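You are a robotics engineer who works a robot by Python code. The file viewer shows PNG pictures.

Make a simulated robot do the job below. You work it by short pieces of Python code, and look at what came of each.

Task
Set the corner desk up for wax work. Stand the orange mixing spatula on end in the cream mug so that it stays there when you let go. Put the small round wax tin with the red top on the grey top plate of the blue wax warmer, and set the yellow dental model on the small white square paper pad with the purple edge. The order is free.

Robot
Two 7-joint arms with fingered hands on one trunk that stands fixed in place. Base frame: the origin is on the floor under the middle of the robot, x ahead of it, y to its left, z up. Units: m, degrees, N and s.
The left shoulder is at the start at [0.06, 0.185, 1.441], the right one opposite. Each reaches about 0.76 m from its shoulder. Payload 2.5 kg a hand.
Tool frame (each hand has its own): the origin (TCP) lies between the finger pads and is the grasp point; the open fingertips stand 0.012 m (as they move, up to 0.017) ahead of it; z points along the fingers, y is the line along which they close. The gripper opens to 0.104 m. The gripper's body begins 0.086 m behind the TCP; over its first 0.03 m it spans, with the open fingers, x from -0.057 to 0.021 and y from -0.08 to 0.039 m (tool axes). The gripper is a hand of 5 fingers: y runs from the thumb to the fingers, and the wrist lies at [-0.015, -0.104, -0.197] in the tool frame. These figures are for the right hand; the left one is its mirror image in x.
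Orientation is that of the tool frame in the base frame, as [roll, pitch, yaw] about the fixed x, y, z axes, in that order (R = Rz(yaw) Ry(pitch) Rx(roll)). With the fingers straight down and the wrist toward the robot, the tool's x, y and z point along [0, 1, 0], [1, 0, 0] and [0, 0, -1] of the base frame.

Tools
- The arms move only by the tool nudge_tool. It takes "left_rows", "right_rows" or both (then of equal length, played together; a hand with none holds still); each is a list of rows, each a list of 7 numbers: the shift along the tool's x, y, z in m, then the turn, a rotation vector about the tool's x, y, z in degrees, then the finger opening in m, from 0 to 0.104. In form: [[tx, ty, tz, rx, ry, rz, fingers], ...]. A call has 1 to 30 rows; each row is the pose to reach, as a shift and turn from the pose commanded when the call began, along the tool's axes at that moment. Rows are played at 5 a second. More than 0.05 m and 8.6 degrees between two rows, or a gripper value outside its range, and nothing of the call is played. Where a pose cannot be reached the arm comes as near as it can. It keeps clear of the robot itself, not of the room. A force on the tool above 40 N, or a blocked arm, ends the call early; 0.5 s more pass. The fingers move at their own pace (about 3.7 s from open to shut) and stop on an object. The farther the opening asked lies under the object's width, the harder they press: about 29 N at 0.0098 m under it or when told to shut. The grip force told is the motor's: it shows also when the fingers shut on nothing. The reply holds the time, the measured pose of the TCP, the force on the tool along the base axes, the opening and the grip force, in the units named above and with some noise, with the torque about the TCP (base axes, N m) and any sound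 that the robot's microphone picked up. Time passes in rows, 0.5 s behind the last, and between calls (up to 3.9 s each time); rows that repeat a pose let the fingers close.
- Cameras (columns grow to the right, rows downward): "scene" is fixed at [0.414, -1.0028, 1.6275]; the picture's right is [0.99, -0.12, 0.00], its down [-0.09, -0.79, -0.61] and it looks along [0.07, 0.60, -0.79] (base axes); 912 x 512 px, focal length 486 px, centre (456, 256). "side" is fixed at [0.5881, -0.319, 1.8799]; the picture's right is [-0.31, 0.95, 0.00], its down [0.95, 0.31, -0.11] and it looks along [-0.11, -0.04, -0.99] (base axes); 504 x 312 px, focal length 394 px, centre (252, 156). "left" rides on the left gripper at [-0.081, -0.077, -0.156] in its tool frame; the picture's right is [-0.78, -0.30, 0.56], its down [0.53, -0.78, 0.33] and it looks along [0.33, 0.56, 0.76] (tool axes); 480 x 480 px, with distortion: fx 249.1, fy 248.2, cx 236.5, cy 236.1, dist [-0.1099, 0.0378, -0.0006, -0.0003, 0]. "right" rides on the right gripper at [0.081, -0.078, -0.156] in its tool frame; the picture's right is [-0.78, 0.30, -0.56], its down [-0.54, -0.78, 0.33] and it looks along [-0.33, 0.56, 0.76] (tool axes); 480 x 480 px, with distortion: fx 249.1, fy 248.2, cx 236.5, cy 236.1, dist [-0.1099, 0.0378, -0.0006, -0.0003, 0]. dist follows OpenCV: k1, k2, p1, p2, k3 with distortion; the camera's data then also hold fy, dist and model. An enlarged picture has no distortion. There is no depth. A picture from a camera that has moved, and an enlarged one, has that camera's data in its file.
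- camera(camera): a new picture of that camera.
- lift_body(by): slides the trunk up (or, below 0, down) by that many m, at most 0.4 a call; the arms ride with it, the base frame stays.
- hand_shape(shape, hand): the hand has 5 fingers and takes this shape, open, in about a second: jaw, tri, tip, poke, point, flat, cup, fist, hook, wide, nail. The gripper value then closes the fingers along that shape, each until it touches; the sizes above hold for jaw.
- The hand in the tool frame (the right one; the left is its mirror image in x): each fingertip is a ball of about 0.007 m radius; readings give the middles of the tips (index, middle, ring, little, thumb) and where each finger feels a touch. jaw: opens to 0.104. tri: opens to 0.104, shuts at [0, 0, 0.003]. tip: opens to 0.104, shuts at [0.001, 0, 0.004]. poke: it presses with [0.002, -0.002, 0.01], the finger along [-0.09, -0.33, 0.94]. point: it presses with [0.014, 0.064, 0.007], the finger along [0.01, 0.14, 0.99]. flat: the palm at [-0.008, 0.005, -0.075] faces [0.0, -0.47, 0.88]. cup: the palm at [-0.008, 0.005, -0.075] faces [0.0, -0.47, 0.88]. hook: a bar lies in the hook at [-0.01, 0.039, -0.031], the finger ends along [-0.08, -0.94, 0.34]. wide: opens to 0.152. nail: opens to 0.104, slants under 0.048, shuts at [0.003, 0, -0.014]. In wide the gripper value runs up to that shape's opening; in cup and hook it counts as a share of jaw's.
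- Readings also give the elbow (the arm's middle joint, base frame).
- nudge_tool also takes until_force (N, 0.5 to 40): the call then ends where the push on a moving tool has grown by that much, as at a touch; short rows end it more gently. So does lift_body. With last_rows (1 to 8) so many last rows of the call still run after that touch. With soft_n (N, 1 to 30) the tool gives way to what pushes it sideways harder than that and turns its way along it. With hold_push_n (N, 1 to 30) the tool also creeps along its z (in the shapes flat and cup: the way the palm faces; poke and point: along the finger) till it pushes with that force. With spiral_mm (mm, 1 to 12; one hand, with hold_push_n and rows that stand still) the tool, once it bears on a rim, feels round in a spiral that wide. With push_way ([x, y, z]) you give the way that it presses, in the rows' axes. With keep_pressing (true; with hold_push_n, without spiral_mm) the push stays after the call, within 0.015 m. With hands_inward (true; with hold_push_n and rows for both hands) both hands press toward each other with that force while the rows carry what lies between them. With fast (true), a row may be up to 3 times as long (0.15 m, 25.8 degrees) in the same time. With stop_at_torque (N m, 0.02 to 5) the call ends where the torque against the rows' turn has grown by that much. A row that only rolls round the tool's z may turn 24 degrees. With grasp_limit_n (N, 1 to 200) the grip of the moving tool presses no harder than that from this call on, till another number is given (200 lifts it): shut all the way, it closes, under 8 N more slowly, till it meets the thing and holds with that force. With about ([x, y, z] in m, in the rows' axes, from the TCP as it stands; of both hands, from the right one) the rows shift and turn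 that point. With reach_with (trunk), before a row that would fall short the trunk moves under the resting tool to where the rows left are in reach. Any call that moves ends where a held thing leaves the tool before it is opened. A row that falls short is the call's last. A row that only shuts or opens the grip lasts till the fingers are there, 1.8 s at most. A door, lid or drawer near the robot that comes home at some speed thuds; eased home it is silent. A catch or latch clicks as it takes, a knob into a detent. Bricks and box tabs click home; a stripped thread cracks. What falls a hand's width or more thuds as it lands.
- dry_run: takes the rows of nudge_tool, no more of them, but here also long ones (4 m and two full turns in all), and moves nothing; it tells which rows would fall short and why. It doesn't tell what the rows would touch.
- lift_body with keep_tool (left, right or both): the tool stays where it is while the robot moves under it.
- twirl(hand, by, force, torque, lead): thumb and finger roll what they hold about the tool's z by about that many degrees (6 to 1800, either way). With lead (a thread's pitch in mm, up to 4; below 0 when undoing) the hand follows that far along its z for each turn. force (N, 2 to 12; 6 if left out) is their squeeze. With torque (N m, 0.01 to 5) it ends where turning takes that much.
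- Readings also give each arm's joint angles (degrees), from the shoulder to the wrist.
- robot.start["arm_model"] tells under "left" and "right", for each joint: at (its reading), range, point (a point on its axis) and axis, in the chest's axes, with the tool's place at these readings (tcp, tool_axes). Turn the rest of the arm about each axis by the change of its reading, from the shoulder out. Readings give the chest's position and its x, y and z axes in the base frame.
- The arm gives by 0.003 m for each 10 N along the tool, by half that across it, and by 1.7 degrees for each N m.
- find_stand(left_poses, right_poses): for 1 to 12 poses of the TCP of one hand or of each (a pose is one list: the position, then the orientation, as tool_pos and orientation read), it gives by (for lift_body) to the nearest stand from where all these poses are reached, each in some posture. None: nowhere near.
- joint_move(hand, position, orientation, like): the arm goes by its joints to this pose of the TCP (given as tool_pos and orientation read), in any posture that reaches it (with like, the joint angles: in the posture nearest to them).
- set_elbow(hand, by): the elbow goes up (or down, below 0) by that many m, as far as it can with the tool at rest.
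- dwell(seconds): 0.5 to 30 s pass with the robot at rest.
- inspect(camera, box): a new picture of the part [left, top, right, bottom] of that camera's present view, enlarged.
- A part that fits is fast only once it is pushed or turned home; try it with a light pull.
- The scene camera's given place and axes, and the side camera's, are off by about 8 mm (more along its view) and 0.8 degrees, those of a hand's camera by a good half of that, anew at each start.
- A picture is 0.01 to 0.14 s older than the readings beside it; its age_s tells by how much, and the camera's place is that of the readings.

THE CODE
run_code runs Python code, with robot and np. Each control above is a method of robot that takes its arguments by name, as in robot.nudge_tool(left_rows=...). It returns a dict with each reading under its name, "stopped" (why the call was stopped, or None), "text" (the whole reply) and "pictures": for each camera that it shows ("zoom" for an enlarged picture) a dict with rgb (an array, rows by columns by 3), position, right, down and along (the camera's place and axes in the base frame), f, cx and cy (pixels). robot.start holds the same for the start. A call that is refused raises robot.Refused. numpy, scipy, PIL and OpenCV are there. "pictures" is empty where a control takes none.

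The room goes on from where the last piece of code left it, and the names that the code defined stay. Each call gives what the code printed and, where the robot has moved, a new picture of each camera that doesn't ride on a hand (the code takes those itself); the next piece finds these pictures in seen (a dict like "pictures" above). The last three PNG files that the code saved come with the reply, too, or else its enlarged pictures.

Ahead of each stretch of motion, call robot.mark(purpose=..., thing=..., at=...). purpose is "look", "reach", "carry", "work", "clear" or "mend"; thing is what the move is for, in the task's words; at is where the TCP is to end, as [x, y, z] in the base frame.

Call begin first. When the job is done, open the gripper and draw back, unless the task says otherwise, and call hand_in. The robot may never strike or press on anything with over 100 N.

Request:
begin()

```text
The code runs in /workdir/runs/start0.
time: 0.0
left_tool_pos: [0.38, -0.059, 1.0799]
left_orientation: [180.0, 0.1, 90.0]
left_wrist_force: [0.2, 0.5, -0.5]
left_ft_torque: [-0.03, -0.05, 0.0]
left_width: 0.1034
left_gripper_force: 0.1
left_shape: jaw
left_fingertips: [[-0.0066, 0.0581, 0.0028], [0.0118, 0.0587, 0.0045], [0.0279, 0.0597, -0.0004], [0.0434, 0.0568, -0.0183], [0.0004, -0.0594, 0.0024]]
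left_joint angles: [28.4, 5.8, -66.2, 105.1, -5.6, -96.3, 65.7]
left_elbow: [0.1961, 0.1935, 1.2034]
right_tool_pos: [0.3064, -0.3837, 1.1219]
right_orientation: [-179.9, 0.0, 89.9]
right_wrist_force: [0.5, -0.4, 0.3]
right_ft_torque: [-0.01, 0.0, 0.0]
right_width: 0.1039
right_gripper_force: 0.1
right_shape: jaw
right_fingertips: [[0.0066, 0.0587, 0.0033], [-0.0106, 0.0592, 0.0038], [-0.0277, 0.0586, 0.0003], [-0.0431, 0.0577, -0.0186], [0.0005, -0.0592, 0.0018]]
right_joint angles: [-4.9, 117.2, -51.9, 124.2, -25.7, -15.6, 131.3]
right_elbow: [0.0789, -0.433, 1.5496]
trunk travel left (down, up): [-0.836, 0.104]
chest position: [-0.0005, -0.0005, 1.4403]
chest axes: [[1.0, 0.0002, 0.0], [-0.0002, 1.0, 0.0], [0.0, 0.0, 1.0]]
at 0 s; pictures: scene, side
```

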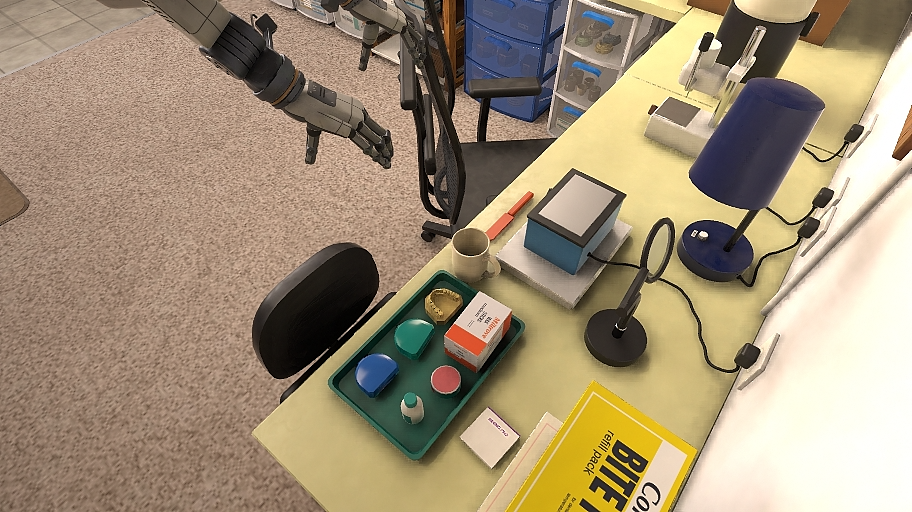

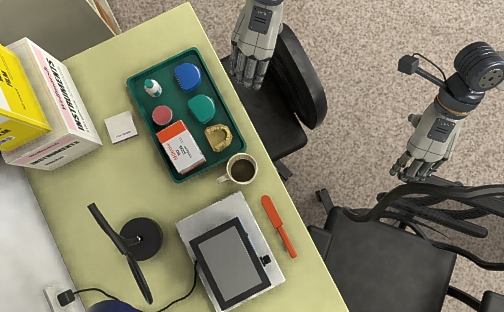

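```python
import numpy as np, json
from PIL import Image
print(robot.start.keys())
print(robot.start['arm_model'])
P=robot.start['pictures']
for k,v in P.items():
    print(k,{a:(b if a!='rgb' else b.shape) for a,b in v.items()})
z1=robot.inspect(camera='scene',box=[320,250,550,480])
z2=robot.inspect(camera='scene',box=[430,150,650,320])
z3=robot.inspect(camera='side',box=[90,40,270,200])
print({a:(b if a!='rgb' else b.shape) for a,b in z1['pictures']['zoom'].items()})
```

```text
dict_keys(['stopped', 'text', 'time', 'left_tool_pos', 'left_orientation', 'left_wrist_force', 'left_ft_torque', 'left_width', 'left_gripper_force', 'left_shape', 'left_fingertips', 'left_joint angles', 'left_elbow', 'right_tool_pos', 'right_orientation', 'right_wrist_force', 'right_ft_torque', 'right_width', 'right_gripper_force', 'right_shape', 'right_fingertips', 'right_joint angles', 'right_elbow', 'trunk travel left (down, up)', 'chest position', 'chest axes', 'pictures', 'arm_model'])
{'left': {'at': [28.39, 5.82, -66.25, 105.15, -5.58, -96.35, 65.65], 'range': [[-66.0, 170.0], [-23.0, 147.0], [-147.0, 147.0], [2.0, 144.0], [-164.0, 164.0], [-115.0, 115.0], [-172.0, 172.0]], 'point': [[0.06, 0.1262, 0.0], [0.06, 0.185, 0.0], [0.0983, 0.1932, -0.0709], [0.1957, 0.1942, -0.2341], [0.2286, 0.116, -0.2226], [0.2747, -0.0441, -0.1634], [0.3078, -0.044, -0.2073]], 'axis': [[0.0, -1.0, 0.0], [0.8797, 0.0, 0.4755], [-0.473, -0.1014, 0.8752], [-0.7858, -0.4007, -0.4711], [-0.261, 0.9054, -0.3348], [-0.7275, -0.4125, -0.5483], [-0.6018, -0.0003, 0.7987]], 'slides': [False, False, False, False, False, False, False], 'tcp': [0.3792, -0.059, -0.3606], 'tool_axes': [[-0.0003, 1.0, 0.0001], [1.0, 0.0003, -0.0001], [-0.0001, 0.0001, -1.0]]}, 'right': {'at': [-4.87, 117.16, -51.93, 124.23, -25.67, -15.63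, 131.3], 'range': [[-66.0, 170.0], [-23.0, 147.0], [-147.0, 147.0], [2.0, 144.0], [-164.0, 164.0], [-115.0, 115.0], [-172.0, 172.0]], 'point': [[0.06, -0.1262, 0.0], [0.06, -0.185, 0.0], [0.0631, -0.2571, 0.0368], [0.0815, -0.4324, 0.1078], [0.1248, -0.4343, 0.034], [0.2021, -0.3983, -0.1209], [0.2351, -0.3983, -0.1649]], 'axis': [[0.0, -1.0, 0.0], [-0.9964, 0.0, 0.0849], [0.0388, -0.8897, 0.4548], [0.831, 0.2815, 0.4798], [0.437, 0.2033, -0.8762], [0.5999, 0.6599, 0.4523], [0.6013, 0.001, -0.799]], 'slides': [False, False, False, False, False, False, False], 'tcp': [0.3064, -0.3831, -0.3182], 'tool_axes': [[-0.0005, 1.0, 0.0008], [1.0, 0.0005, -0.0006], [-0.0006, 0.0008, -1.0]]}}
scene {'position': array([ 0.414 , -1.0028,  1.6275]), 'right': array([ 0.9934, -0.115 ,  0.    ]), 'down': array([-0.0913, -0.7888, -0.6078]), 'along': array([ 0.0699,  0.6038, -0.7941]), 'f': 486.4, 'cx': 456.0, 'cy': 256.0, 'age_s': 0.093, 'rgb': (512, 912, 3)}
right {'position': array([ 0.2288, -0.3015,  1.2761]), 'right': array([ 0.2967, -0.7767,  0.5555]), 'down': array([-0.7768, -0.5347, -0.3328]), 'along': array([ 0.5556, -0.3327, -0.762 ]), 'f': 249.1, 'cx': 236.5, 'cy': 236.1, 'fy': 248.2, 'dist': array([-0.1099,  0.0378, -0.0006, -0.0003,  0.    ]), 'model': 'radial', 'age_s': 0.068, 'rgb': (480, 480, 3)}
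left {'position': array([ 0.3017, -0.1391,  1.2347]), 'right': array([-0.2949, -0.7766, -0.5566]), 'down': array([-0.7776,  0.5336, -0.3326]), 'along': array([ 0.5553,  0.3347, -0.7613]), 'f': 249.1, 'cx': 236.5, 'cy': 236.1, 'fy': 248.2, 'dist': array([-0.1099,  0.0378, -0.0006, -0.0003,  0.    ]), 'model': 'radial', 'age_s': 0.073, 'rgb': (480, 480, 3)}
side {'position': array([ 0.5881, -0.319 ,  1.8799]), 'right': array([-0.3074,  0.9516,  0.    ]), 'down': array([ 0.9453,  0.3054, -0.1149]), 'along': array([-0.1093, -0.0353, -0.9934]), 'f': 393.8, 'cx': 252.0, 'cy': 156.0, 'age_s': 0.091, 'rgb': (312, 504, 3)}
{'position': array([ 0.414 , -1.0028,  1.6275]), 'right': array([ 0.9934, -0.115 ,  0.    ]), 'down': array([-0.0913, -0.7888, -0.6078]), 'along': array([ 0.0699,  0.6038, -0.7941]), 'f': 1082.8, 'cx': 502.7, 'cy': 13.4, 'age_s': 0.093, 'rgb': (512, 912, 3)}
at 0 s; pictures: 002_zoom.png, 003_zoom.png, 004_zoom.png
```

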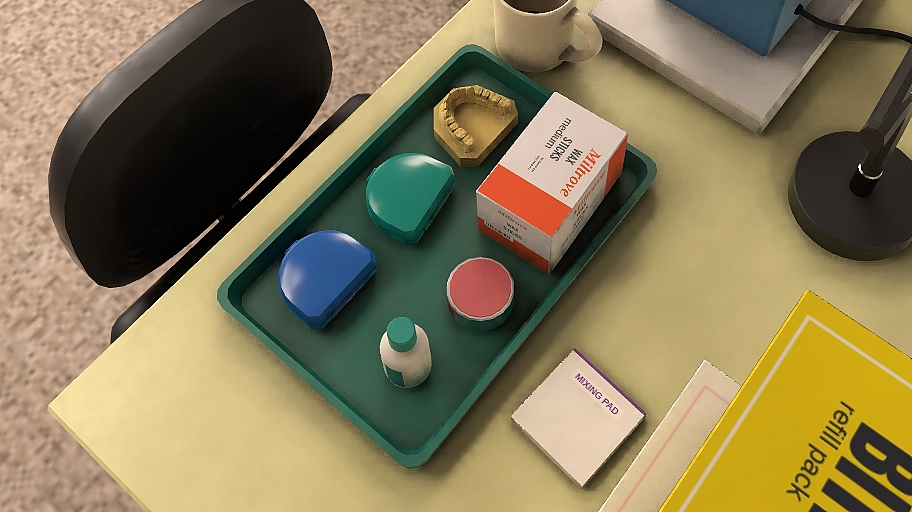

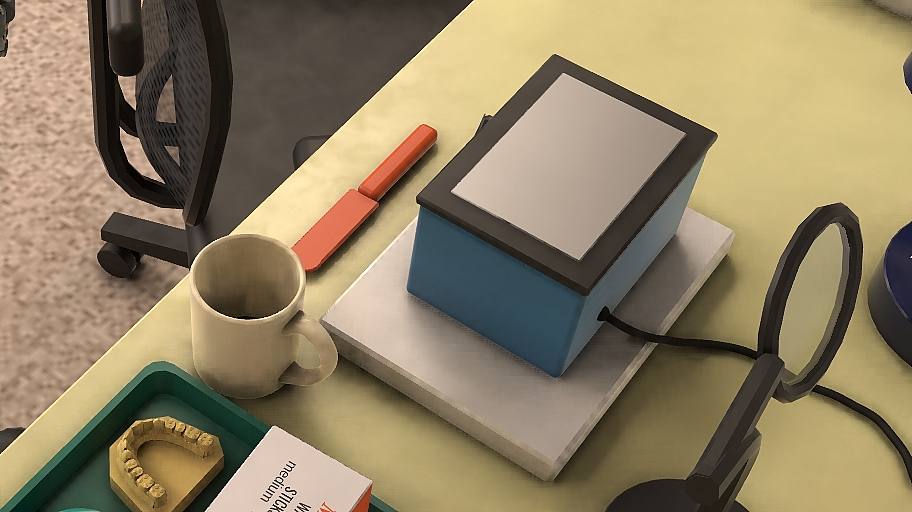

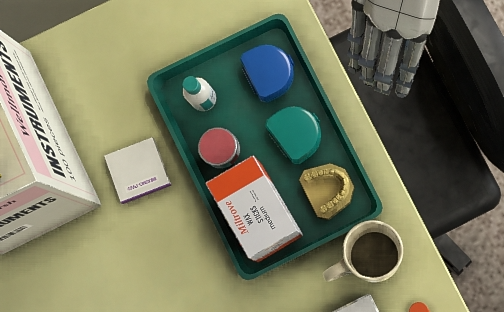

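```python
def save(p,name,scale=1):
    im=Image.fromarray(p['rgb'].astype(np.uint8))
    if scale!=1: im=im.resize((int(im.width*scale),int(im.height*scale)),Image.LANCZOS)
    im.save(name)
save(P['right'],'r.png',2);save(P['left'],'l.png',2);save(P['side'],'s.png',2.5)
```

```text
at 0 s; pictures: r.png, l.png, s.png
```

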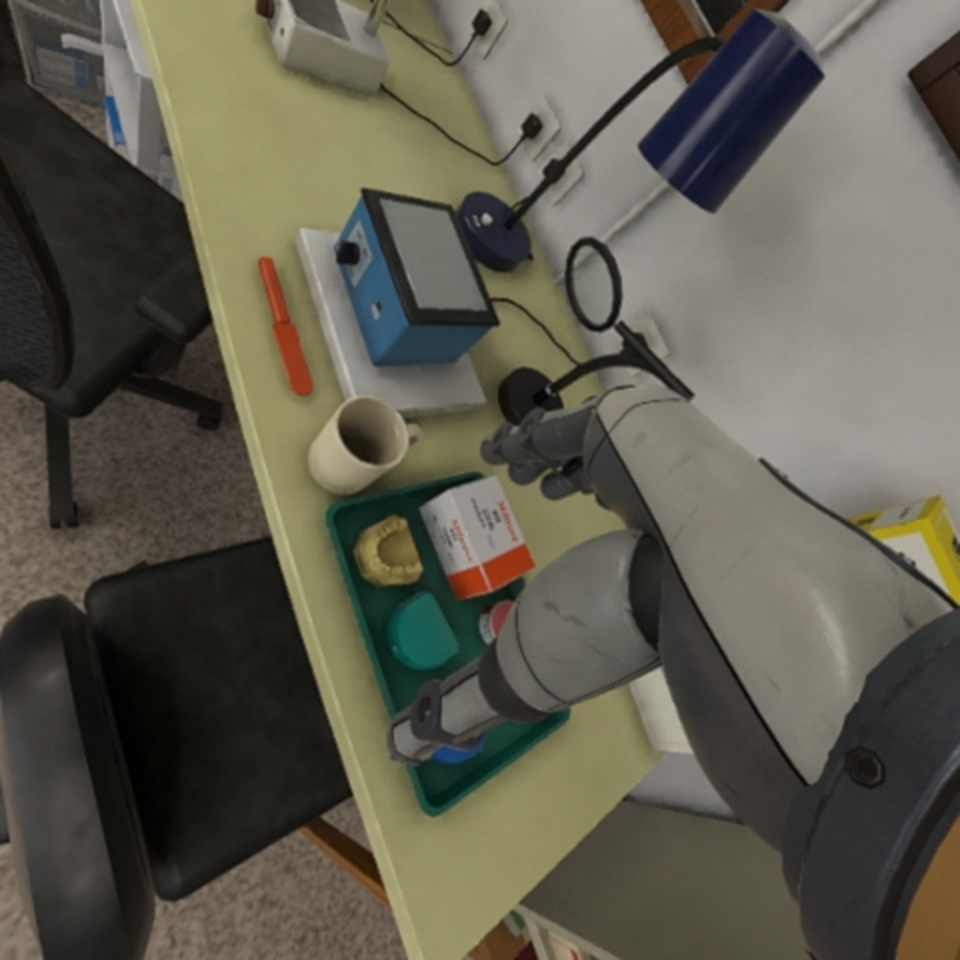

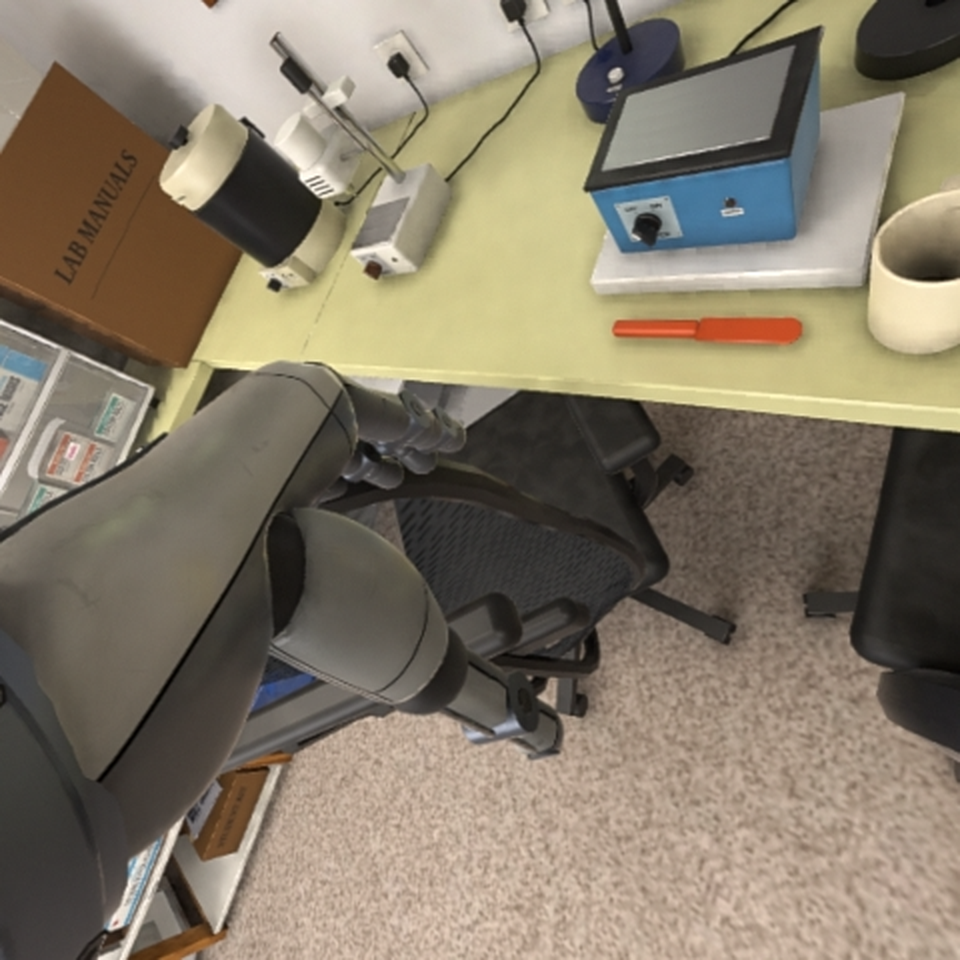

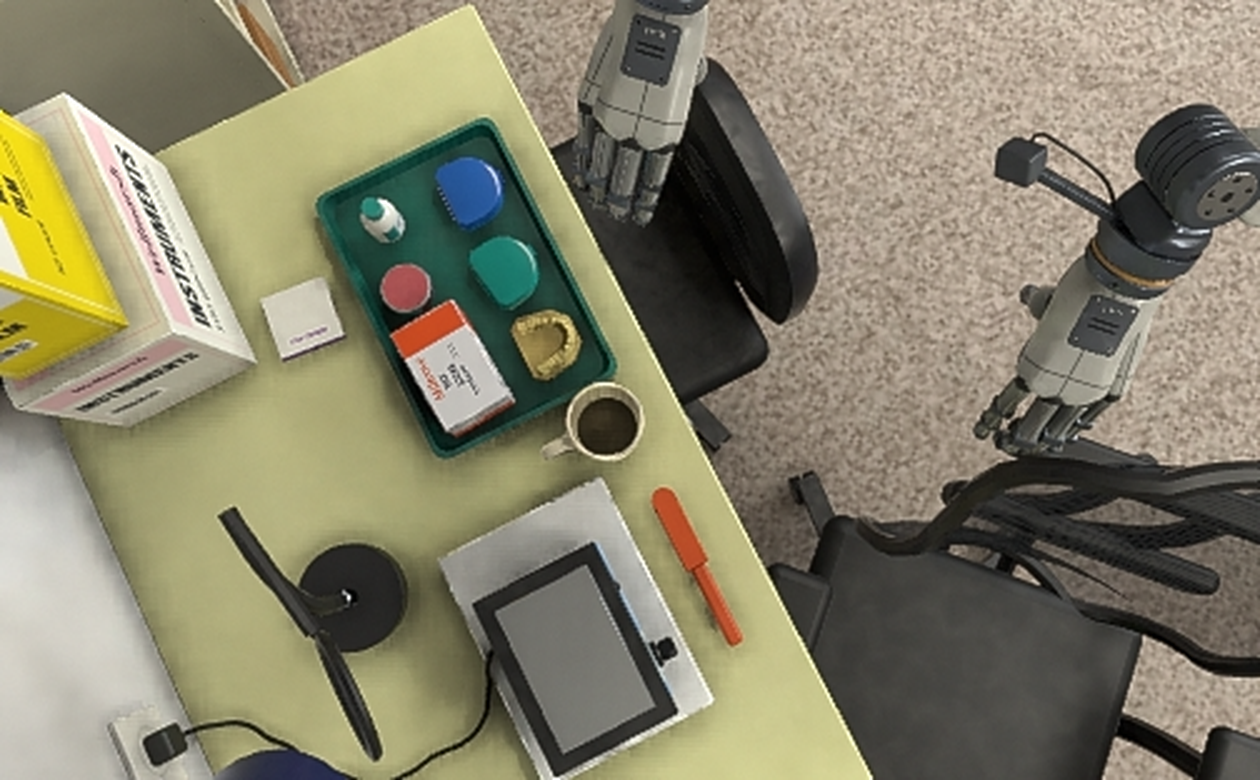

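```python
import cv2
from scipy.spatial.transform import Rotation as Rot
def ray(p,u,v):
    f=p['f'];fy=p.get('fy',f)
    if p.get('dist') is not None:
        K=np.array([[f,0,p['cx']],[0,fy,p['cy']],[0,0,1]])
        x,y=cv2.undistortPoints(np.array([[[u,v]]],float),K,np.array(p['dist'],float))[0,0]
    else: x,y=(u-p['cx'])/f,(v-p['cy'])/fy
    d=x*p['right']+y*p['down']+p['along']
    return np.array(p['position']),d/np.linalg.norm(d)
def proj(p,X):
    X=np.atleast_2d(X)-p['position']
    c=np.stack([X@p['right'],X@p['down'],X@p['along']],1)
    f=p['f'];fy=p.get('fy',f)
    K=np.array([[f,0,p['cx']],[0,fy,p['cy']],[0,0,1]],float)
    d=np.array(p['dist'],float) if p.get('dist') is not None else np.zeros(5)
    return cv2.projectPoints(c,np.zeros(3),np.zeros(3),K,d)[0][:,0]
def tri(rays):
    A=np.zeros((3,3));b=np.zeros(3)
    for o,d in rays:
        M=np.eye(3)-np.outer(d,d);A+=M;b+=M@o
    X=np.linalg.solve(A,b)
    return X,[float(np.linalg.norm(np.cross(X-o,d))) for o,d in rays]
def onz(p,u,v,z):
    o,d=ray(p,u,v);return o+d*(z-o[2])/d[2]
def zoom(cam,box,name=None,scale=1):
    p=robot.inspect(camera=cam,box=box)['pictures']['zoom']
    if name: save(p,name,scale)
    return p
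np.set_printoptions(precision=4,suppress=True)
Z={}
Z['sc1']=z1['pictures']['zoom'];Z['sc2']=z2['pictures']['zoom']
Z['sd1']=zoom('side',[90,40,270,200],'a.png',2)
Z['sd2']=zoom('side',[160,140,320,312],'b.png',2)
Z['r1']=zoom('right',[110,80,270,240],'c.png',2)
for k in Z: print(k,{a:(b if a!='rgb' else b.shape) for a,b in Z[k].items()})
```

```text
sc1 {'position': array([ 0.414 , -1.0028,  1.6275]), 'right': array([ 0.9934, -0.115 ,  0.    ]), 'down': array([-0.0913, -0.7888, -0.6078]), 'along': array([ 0.0699,  0.6038, -0.7941]), 'f': 1082.8, 'cx': 502.7, 'cy': 13.4, 'age_s': 0.093, 'rgb': (512, 912, 3)}
sc2 {'position': array([ 0.414 , -1.0028,  1.6275]), 'right': array([ 0.9934, -0.115 ,  0.    ]), 'down': array([-0.0913, -0.7888, -0.6078]), 'along': array([ 0.0699,  0.6038, -0.7941]), 'f': 1465.0, 'cx': 203.0, 'cy': 319.2, 'age_s': 0.093, 'rgb': (512, 912, 3)}
sd1 {'position': array([ 0.5881, -0.319 ,  1.8799]), 'right': array([-0.3074,  0.9516,  0.    ]), 'down': array([ 0.9453,  0.3054, -0.1149]), 'along': array([-0.1093, -0.0353, -0.9934]), 'f': 767.8, 'cx': 392.4, 'cy': 226.2, 'age_s': 0.091, 'rgb': (312, 504, 3)}
sd2 {'position': array([ 0.5881, -0.319 ,  1.8799]), 'right': array([-0.3074,  0.9516,  0.    ]), 'down': array([ 0.9453,  0.3054, -0.1149]), 'along': array([-0.1093, -0.0353, -0.9934]), 'f': 714.3, 'cx': 273.8, 'cy': 29.0, 'age_s': 0.091, 'rgb': (312, 504, 3)}
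r1 {'position': array([ 0.2288, -0.3015,  1.2761]), 'right': array([ 0.2967, -0.7767,  0.5555]), 'down': array([-0.7768, -0.5347, -0.3328]), 'along': array([ 0.5556, -0.3327, -0.762 ]), 'f': 701.6, 'cx': 380.0, 'cy': 468.5, 'age_s': 0.068, 'rgb': (480, 480, 3)}
at 0 s; pictures: a.png, b.png, c.png
```

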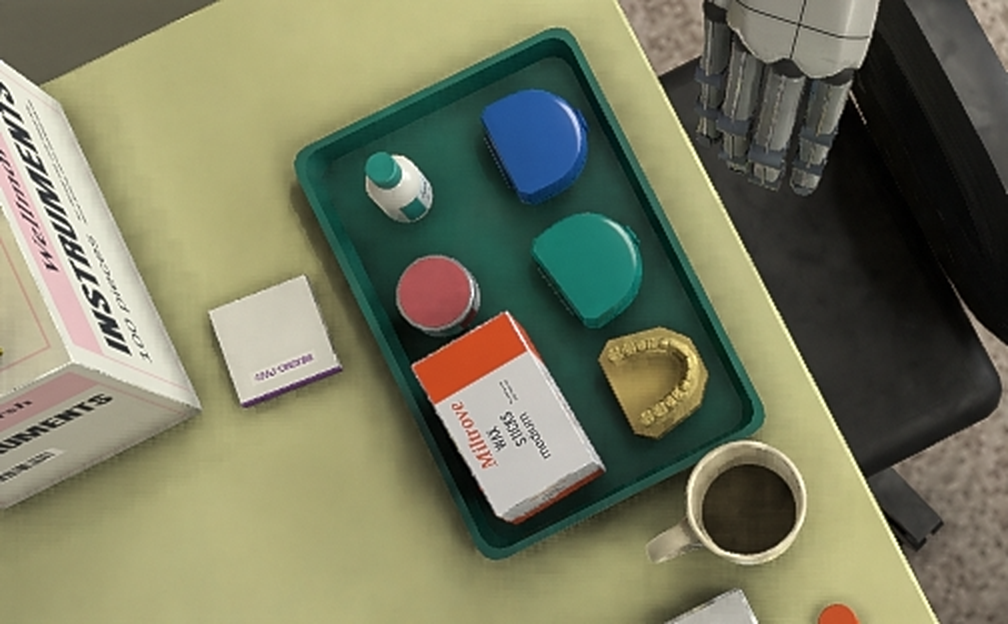

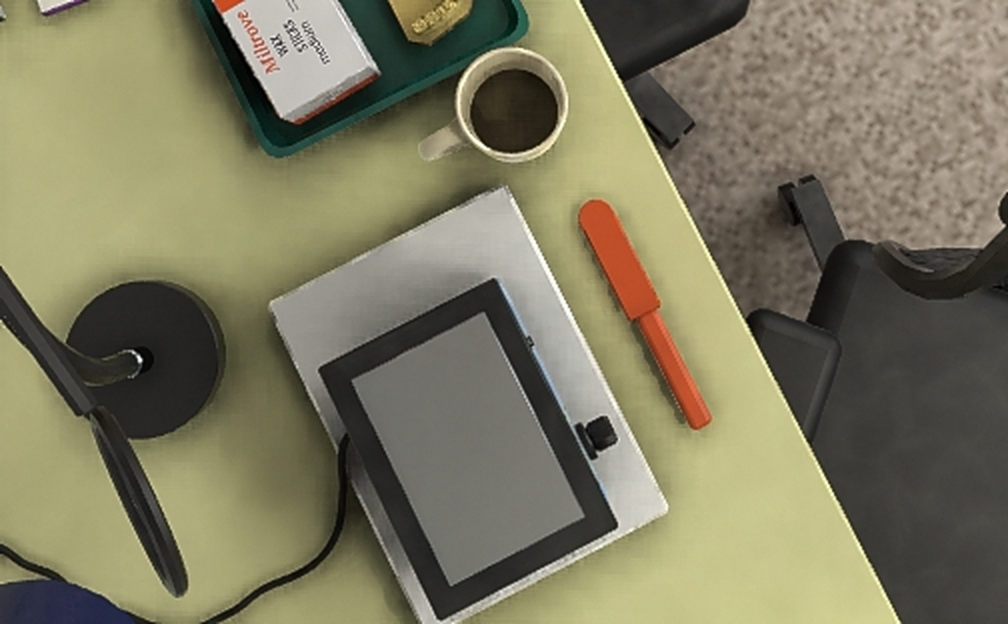

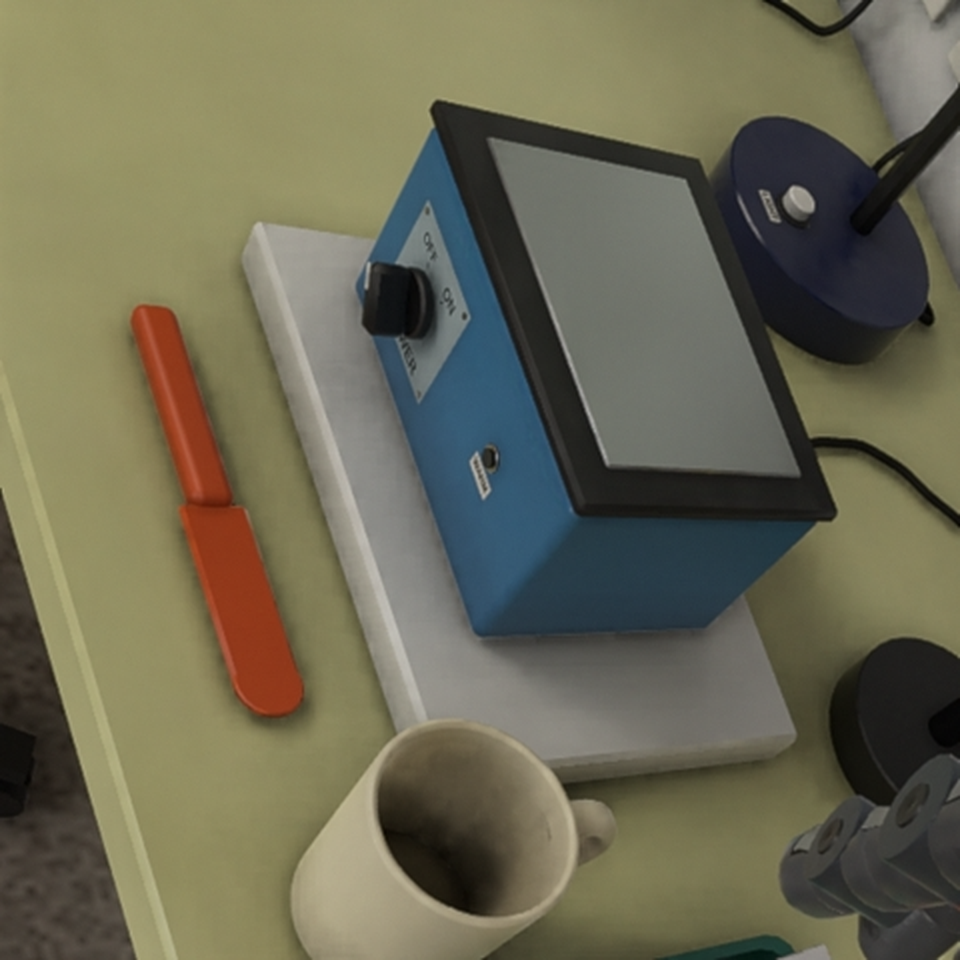

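```python
Z['r2']=zoom('right',[140,190,290,340],'a.png',2)
Z['l1']=zoom('left',[280,0,480,200],'b.png',2)
Z['r3']=zoom('right',[160,290,340,470],'c.png',2)
```

```text
at 0 s; pictures: a.png, b.png, c.png
```

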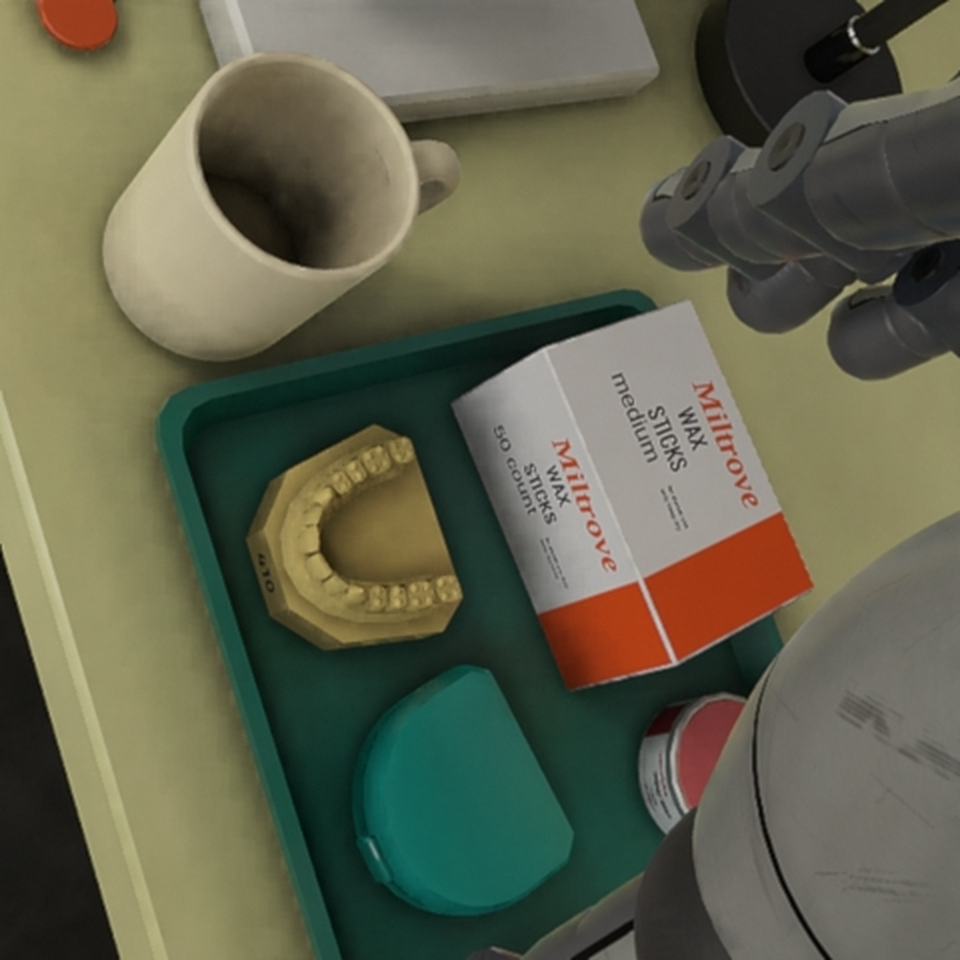

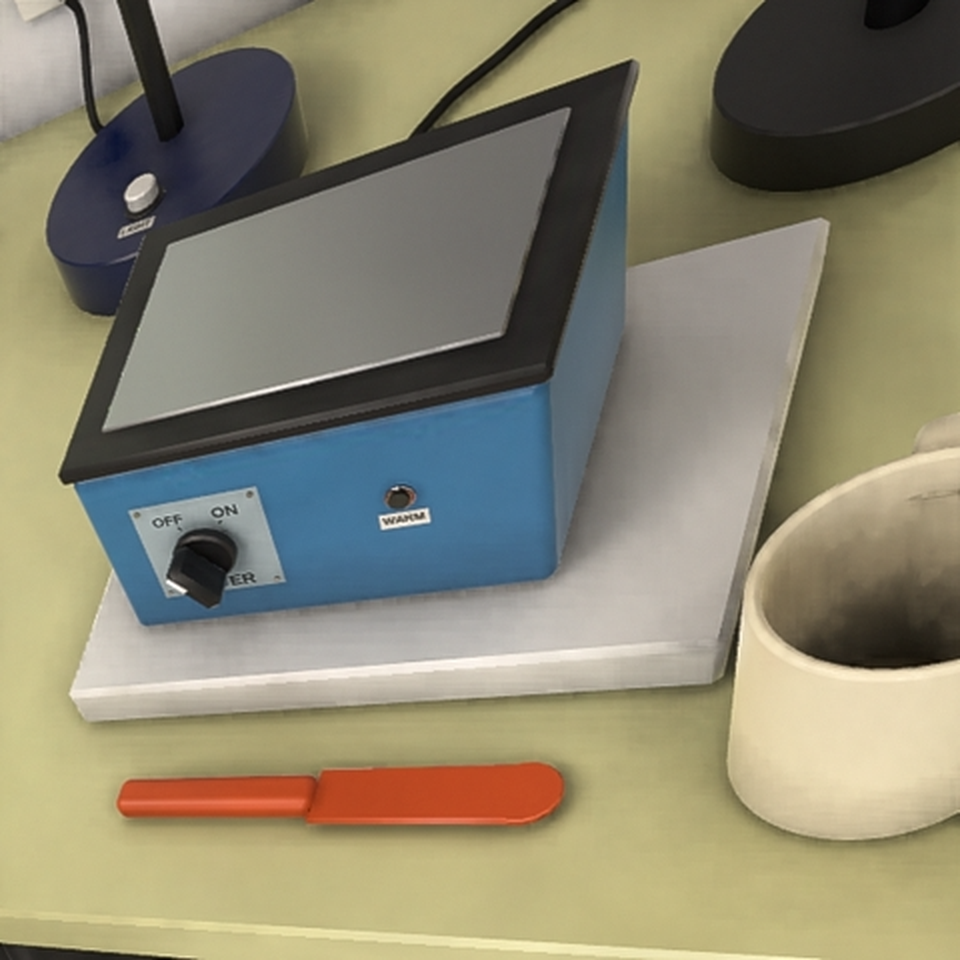

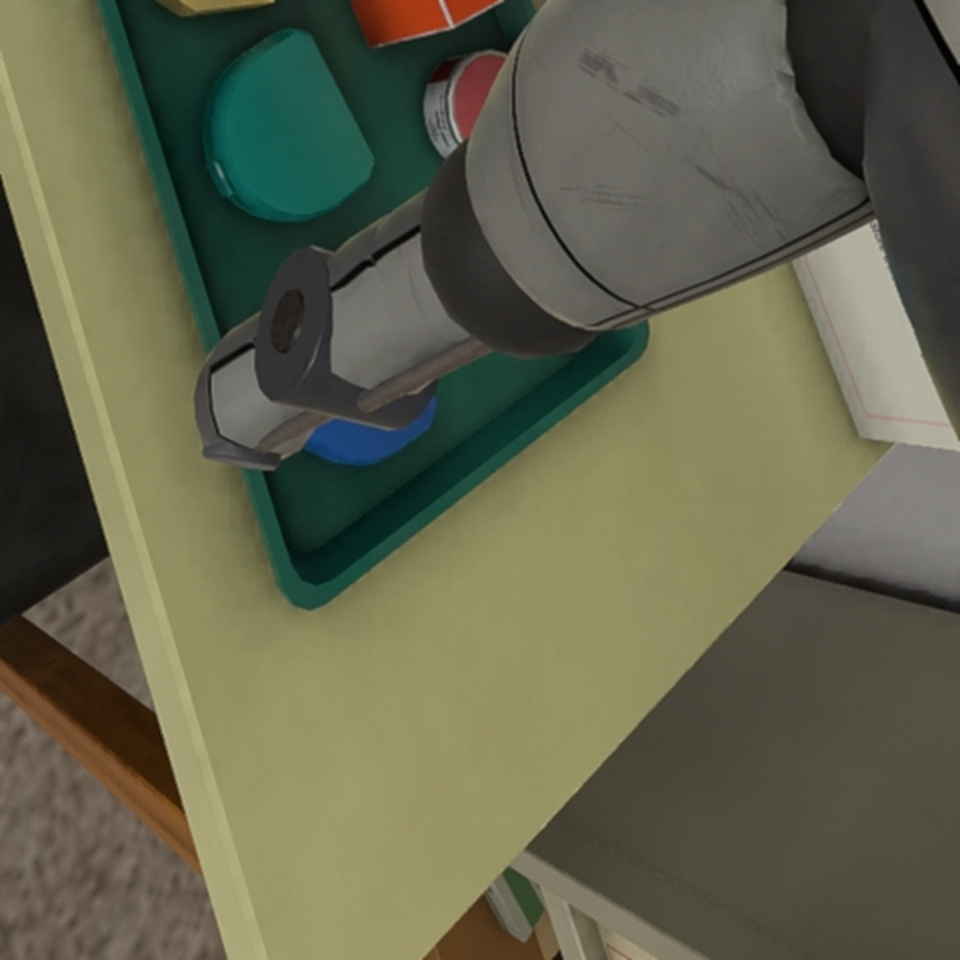

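```python
from scipy.optimize import least_squares
camof={'sc':'scene','sd':'side','r':'right','l':'left'}
Z['sd0']=P['side'];Z['sc0']=P['scene']
scl={'sc0':1,'sc1':1,'sc2':1,'sd0':2.5,'sd1':2,'sd2':2,'r1':2,'r2':2,'r3':2,'l1':2}
obs={
'pA':{'sc2':(563,73),'sd2':(584,515),'r1':(488,138),'l1':(103,430)},
'pB':{'sc2':(451,191),'sd2':(485,311),'r1':(608,464),'l1':(503,332)},
'pC':{'sc2':(579,260),'sd2':(352,379),'r1':(800,475),'l1':(570,108)},
'pD':{'sc2':(686,133),'sd2':(450,586),'r1':(685,180),'l1':(168,245)},
'bE':{'sc1':(555,92),'sd1':(601,465),'r2':(546,348)},
'bF':{'sc1':(628,134),'sd1':(501,518),'r2':(690,301)},
'bG':{'sc1':(551,237),'sd1':(412,367),'r2':(812,587)},
'bH':{'sc1':(477,191),'sd1':(507,311),'r2':(675,663)},
'pad1':{'sc1':(575,349),'sd1':(340,367)},
'pad2':{'sc1':(646,415),'sd1':(241,402)},
'pad3':{'sc1':(582,484),'sd1':(209,311)},
'pad4':{'sc1':(511,417),'sd1':(304,276)},
'desk':{'sc1':(48,407),'sd0':(471,5)},
'sh':{'sc2':(430,128),'sd2':(702,427),'r1':(152,308),'l1':(119,795)},
'st':{'sd2':(590,200),'r1':(277,714),'l1':(565,788)},
'sm':{'sc2':(365,195),'sd2':(647,313),'r1':(212,506),'l1':(314,796)},
'mug':{'sc2':(248,277),'sd2':(512,104),'r1':(475,822),'r2':(303,165)},
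'tin':{'sc1':(480,288),'sd1':(436,294)},
'slabC':{'sc2':(553,463),'sd2':(270,303),'r1':(795,735),'l1':(826,220)},
'slabA':{'sd2':(667,510),'r1':(255,225),'l1':(70,692)},
}
def cam_of(k): return camof[k.rstrip('0123456789_')]
def adj(p,c):
    q=dict(p);Rc=np.stack([p['right'],p['down'],p['along']],1)
    U,_,Vt=np.linalg.svd(Rc);Rc=U@Vt
    Rn=Rc@Rot.from_rotvec(c[3:]).as_matrix()
    q['position']=np.array(p['position'])+Rc@c[:3];q['right'],q['down'],q['along']=Rn.T
    return q
cams=['scene','side','right','left']
def px(k,uv): return (np.array(uv,float))/scl[k]
def BA(obs,known={},verbose=True):
    names=list(obs)
    X0=[known[n][0] if n in known else tri([ray(Z[k],*px(k,uv)) for k,uv in obs[n].items()])[0] for n in names]
    def res(x):
        C={c:x[6*i:6*i+6] for i,c in enumerate(cams)};r=[]
        for c in cams:
            s=1 if c in('scene','side') else .55
            r+=list(C[c][:3]/(np.array([.005,.005,.008])*s))+list(C[c][3:]/np.radians(.5*s))
        A={k:adj(Z[k],C[cam_of(k)]) for k in scl}
        for j,n in enumerate(names):
            X=x[24+3*j:27+3*j]
            if n in known: r+=list((X-known[n][0])/known[n][1])
            for k,uv in obs[n].items():
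                r+=list((proj(A[k],X)[0]-px(k,uv))/1.0)
        return np.array(r)
    s=least_squares(res,np.r_[np.zeros(24),np.ravel(X0)],loss='soft_l1',x_scale=0.01)
    C={c:s.x[6*i:6*i+6] for i,c in enumerate(cams)}
    X={n:s.x[24+3*j:27+3*j] for j,n in enumerate(names)}
    if verbose:
        print('rms',np.sqrt(np.mean(s.fun[24:]**2)))
        for c in C: print(c,C[c][:3],np.degrees(C[c][3:]))
        for n in X: print(n,X[n],[np.round(proj(adj(Z[k],C[cam_of(k)]),X[n])[0]-px(k,uv),1).tolist() for k,uv in obs[n].items()])
    return C,X
C,X=BA(obs)
```

```text
rms 0.5220318673903489
scene [-0.0016 -0.0038 -0.0074] [ 0.3373 -0.3221 -0.2318]
side [-0.0004 -0.0013  0.0024] [ 0.151   0.0394 -0.2249]
right [ 0.0025 -0.0008  0.0006] [0.0316 0.1964 0.127 ]
left [0.0005 0.0018 0.0081] [-0.1647 -0.0293  0.1472]
pA [ 0.7602 -0.2362  0.8962] [[0.0, -0.1], [0.1, 0.2], [-0.3, 0.2], [0.1, -0.3]]
pB [ 0.6539 -0.3419  0.8961] [[0.1, -0.7], [-0.5, 0.4], [0.1, 0.7], [-0.0, 0.2]]
pC [ 0.7243 -0.4125  0.896 ] [[-0.3, 0.2], [-0.1, 0.2], [-0.0, 0.0], [-0.2, -0.2]]
pD [ 0.8307 -0.3065  0.8964] [[0.2, 0.1], [0.2, -0.2], [-0.4, -0.2], [0.3, -0.2]]
bE [ 0.5154 -0.479   0.8345] [[0.9, -0.5], [-3.4, -1.9], [-0.7, 0.1]]
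bF [ 0.5714 -0.5285  0.8332] [[0.2, -0.2], [-1.0, -0.7], [-0.4, -0.1]]
bG [ 0.4921 -0.6178  0.8337] [[0.1, 0.2], [1.3, 0.1], [0.3, 0.0]]
bH [ 0.4363 -0.5695  0.8335] [[-0.3, 0.1], [0.4, 1.0], [0.3, 0.1]]
pad1 [ 0.5041 -0.6879  0.7705] [[-0.3, -0.0], [-0.3, 0.5]]
pad2 [ 0.5512 -0.7469  0.7725] [[-0.4, -0.0], [-0.4, 0.7]]
pad3 [ 0.4939 -0.7922  0.773 ] [[0.1, 0.0], [0.1, -0.2]]
pad4 [ 0.4466 -0.7362  0.77  ] [[0.4, 0.0], [0.4, -0.6]]
desk [ 0.0801 -0.6852  0.7607] [[-0.1, -0.0], [-0.2, 0.4]]
sh [ 0.6921 -0.1604  0.7722] [[0.3, 0.2], [0.5, -0.3], [-0.2, -0.1], [0.3, -0.2]]
st [ 0.5561 -0.294   0.7733] [[0.1, -0.3], [0.7, -0.3], [0.0, 0.7]]
sm [ 0.6253 -0.2265  0.7699] [[-0.4, 0.2], [-0.4, 0.3], [-0.3, 0.1], [-0.3, -0.5]]
mug [ 0.5108 -0.3696  0.8547] [[-0.4, 0.5], [0.5, 0.1], [-0.5, -0.2], [0.8, -0.3]]
tin [ 0.4321 -0.6345  0.7872] [[0.2, 0.0], [0.2, -0.3]]
slabC [ 0.7055 -0.4992  0.7865] [[0.1, -0.1], [0.4, 0.1], [0.4, 0.7], [-0.2, -0.0]]
slabA [ 0.7568 -0.1698  0.7861] [[-0.1, -0.1], [0.6, -0.5], [0.3, 1.1]]
at 0 s; pictures: none, as the robot has not moved
```

```python
Z['sc3']=zoom('scene',[405,270,495,355],'a.png',1.5);scl['sc3']=1.5
Z['sc4']=zoom('scene',[390,350,500,435],'b.png',1.5);scl['sc4']=1.5
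Z['sc5']=zoom('scene',[440,185,550,290],'c.png',1.5);scl['sc5']=1.5
```

```text
at 0 s; pictures: a.png, b.png, c.png
```

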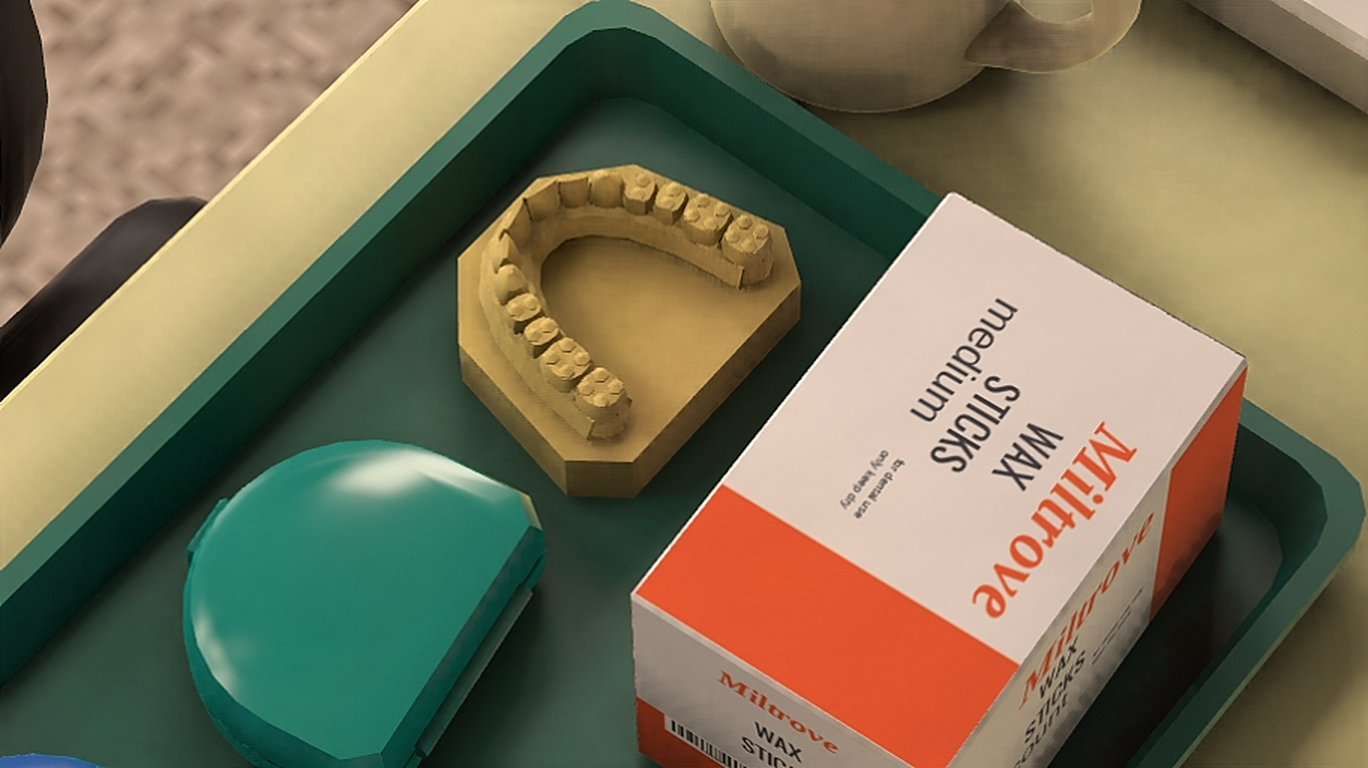

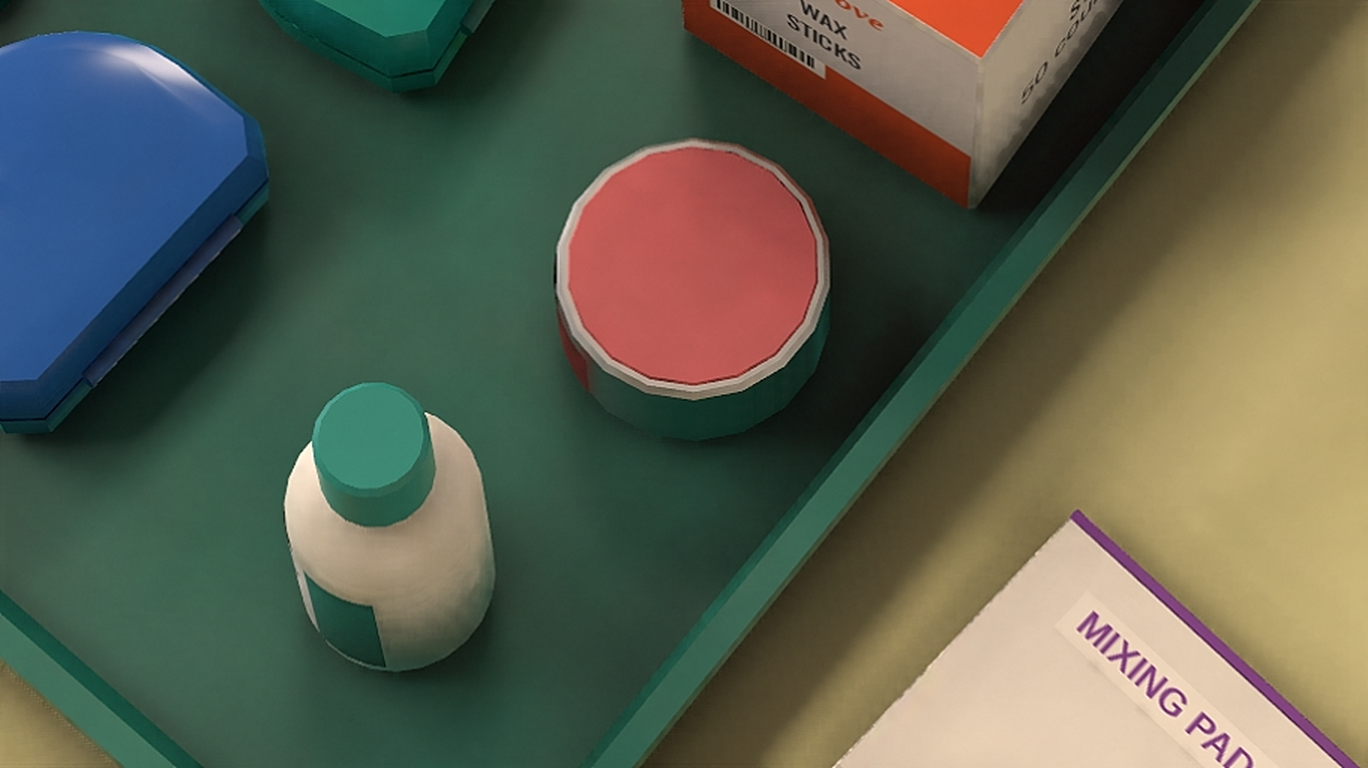

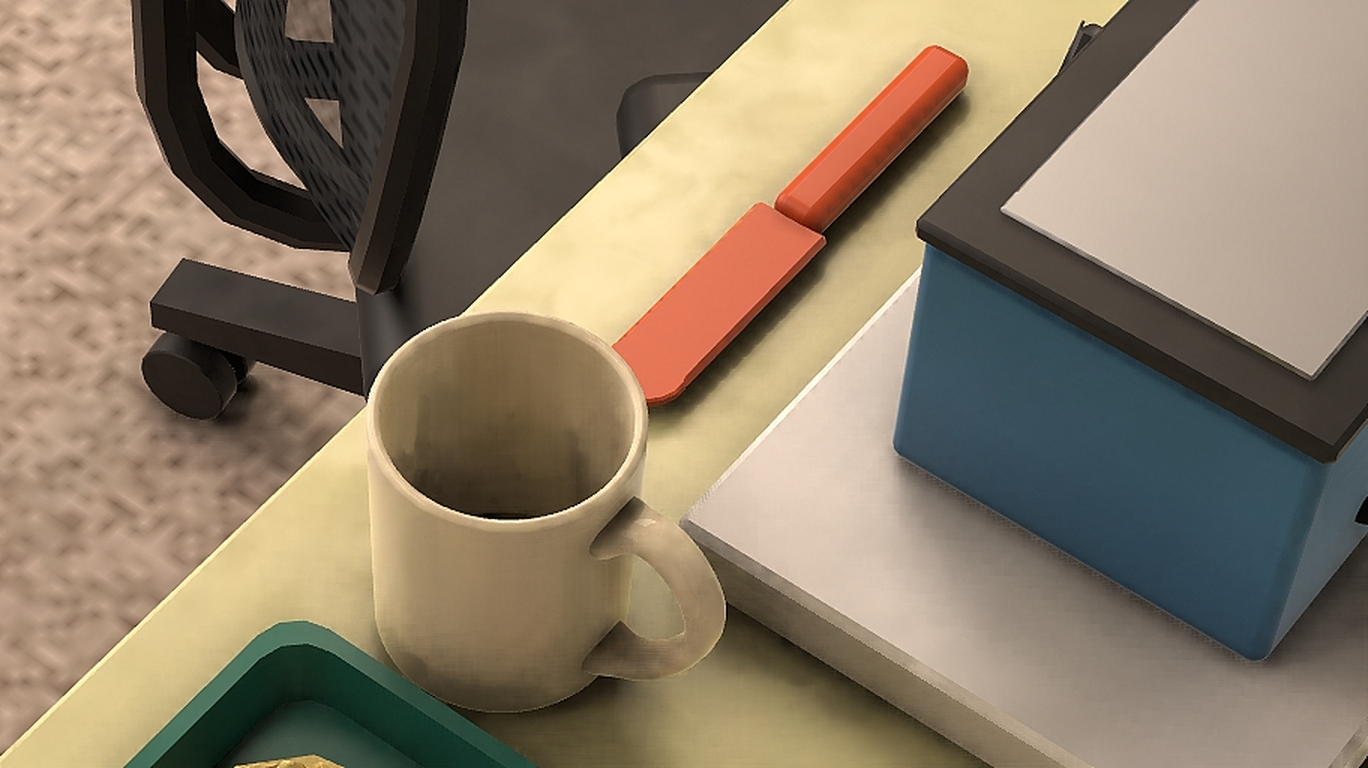

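```python
Z['sd3']=zoom('side',[185,110,255,165],'a.png',2.5);scl['sd3']=2.5
Z['r4']=zoom('right',[155,235,235,315],'b.png',2);scl['r4']=2
Z['l2']=zoom('left',[300,110,410,220],'c.png',2);scl['l2']=2
```

```text
at 0 s; pictures: a.png, b.png, c.png
```

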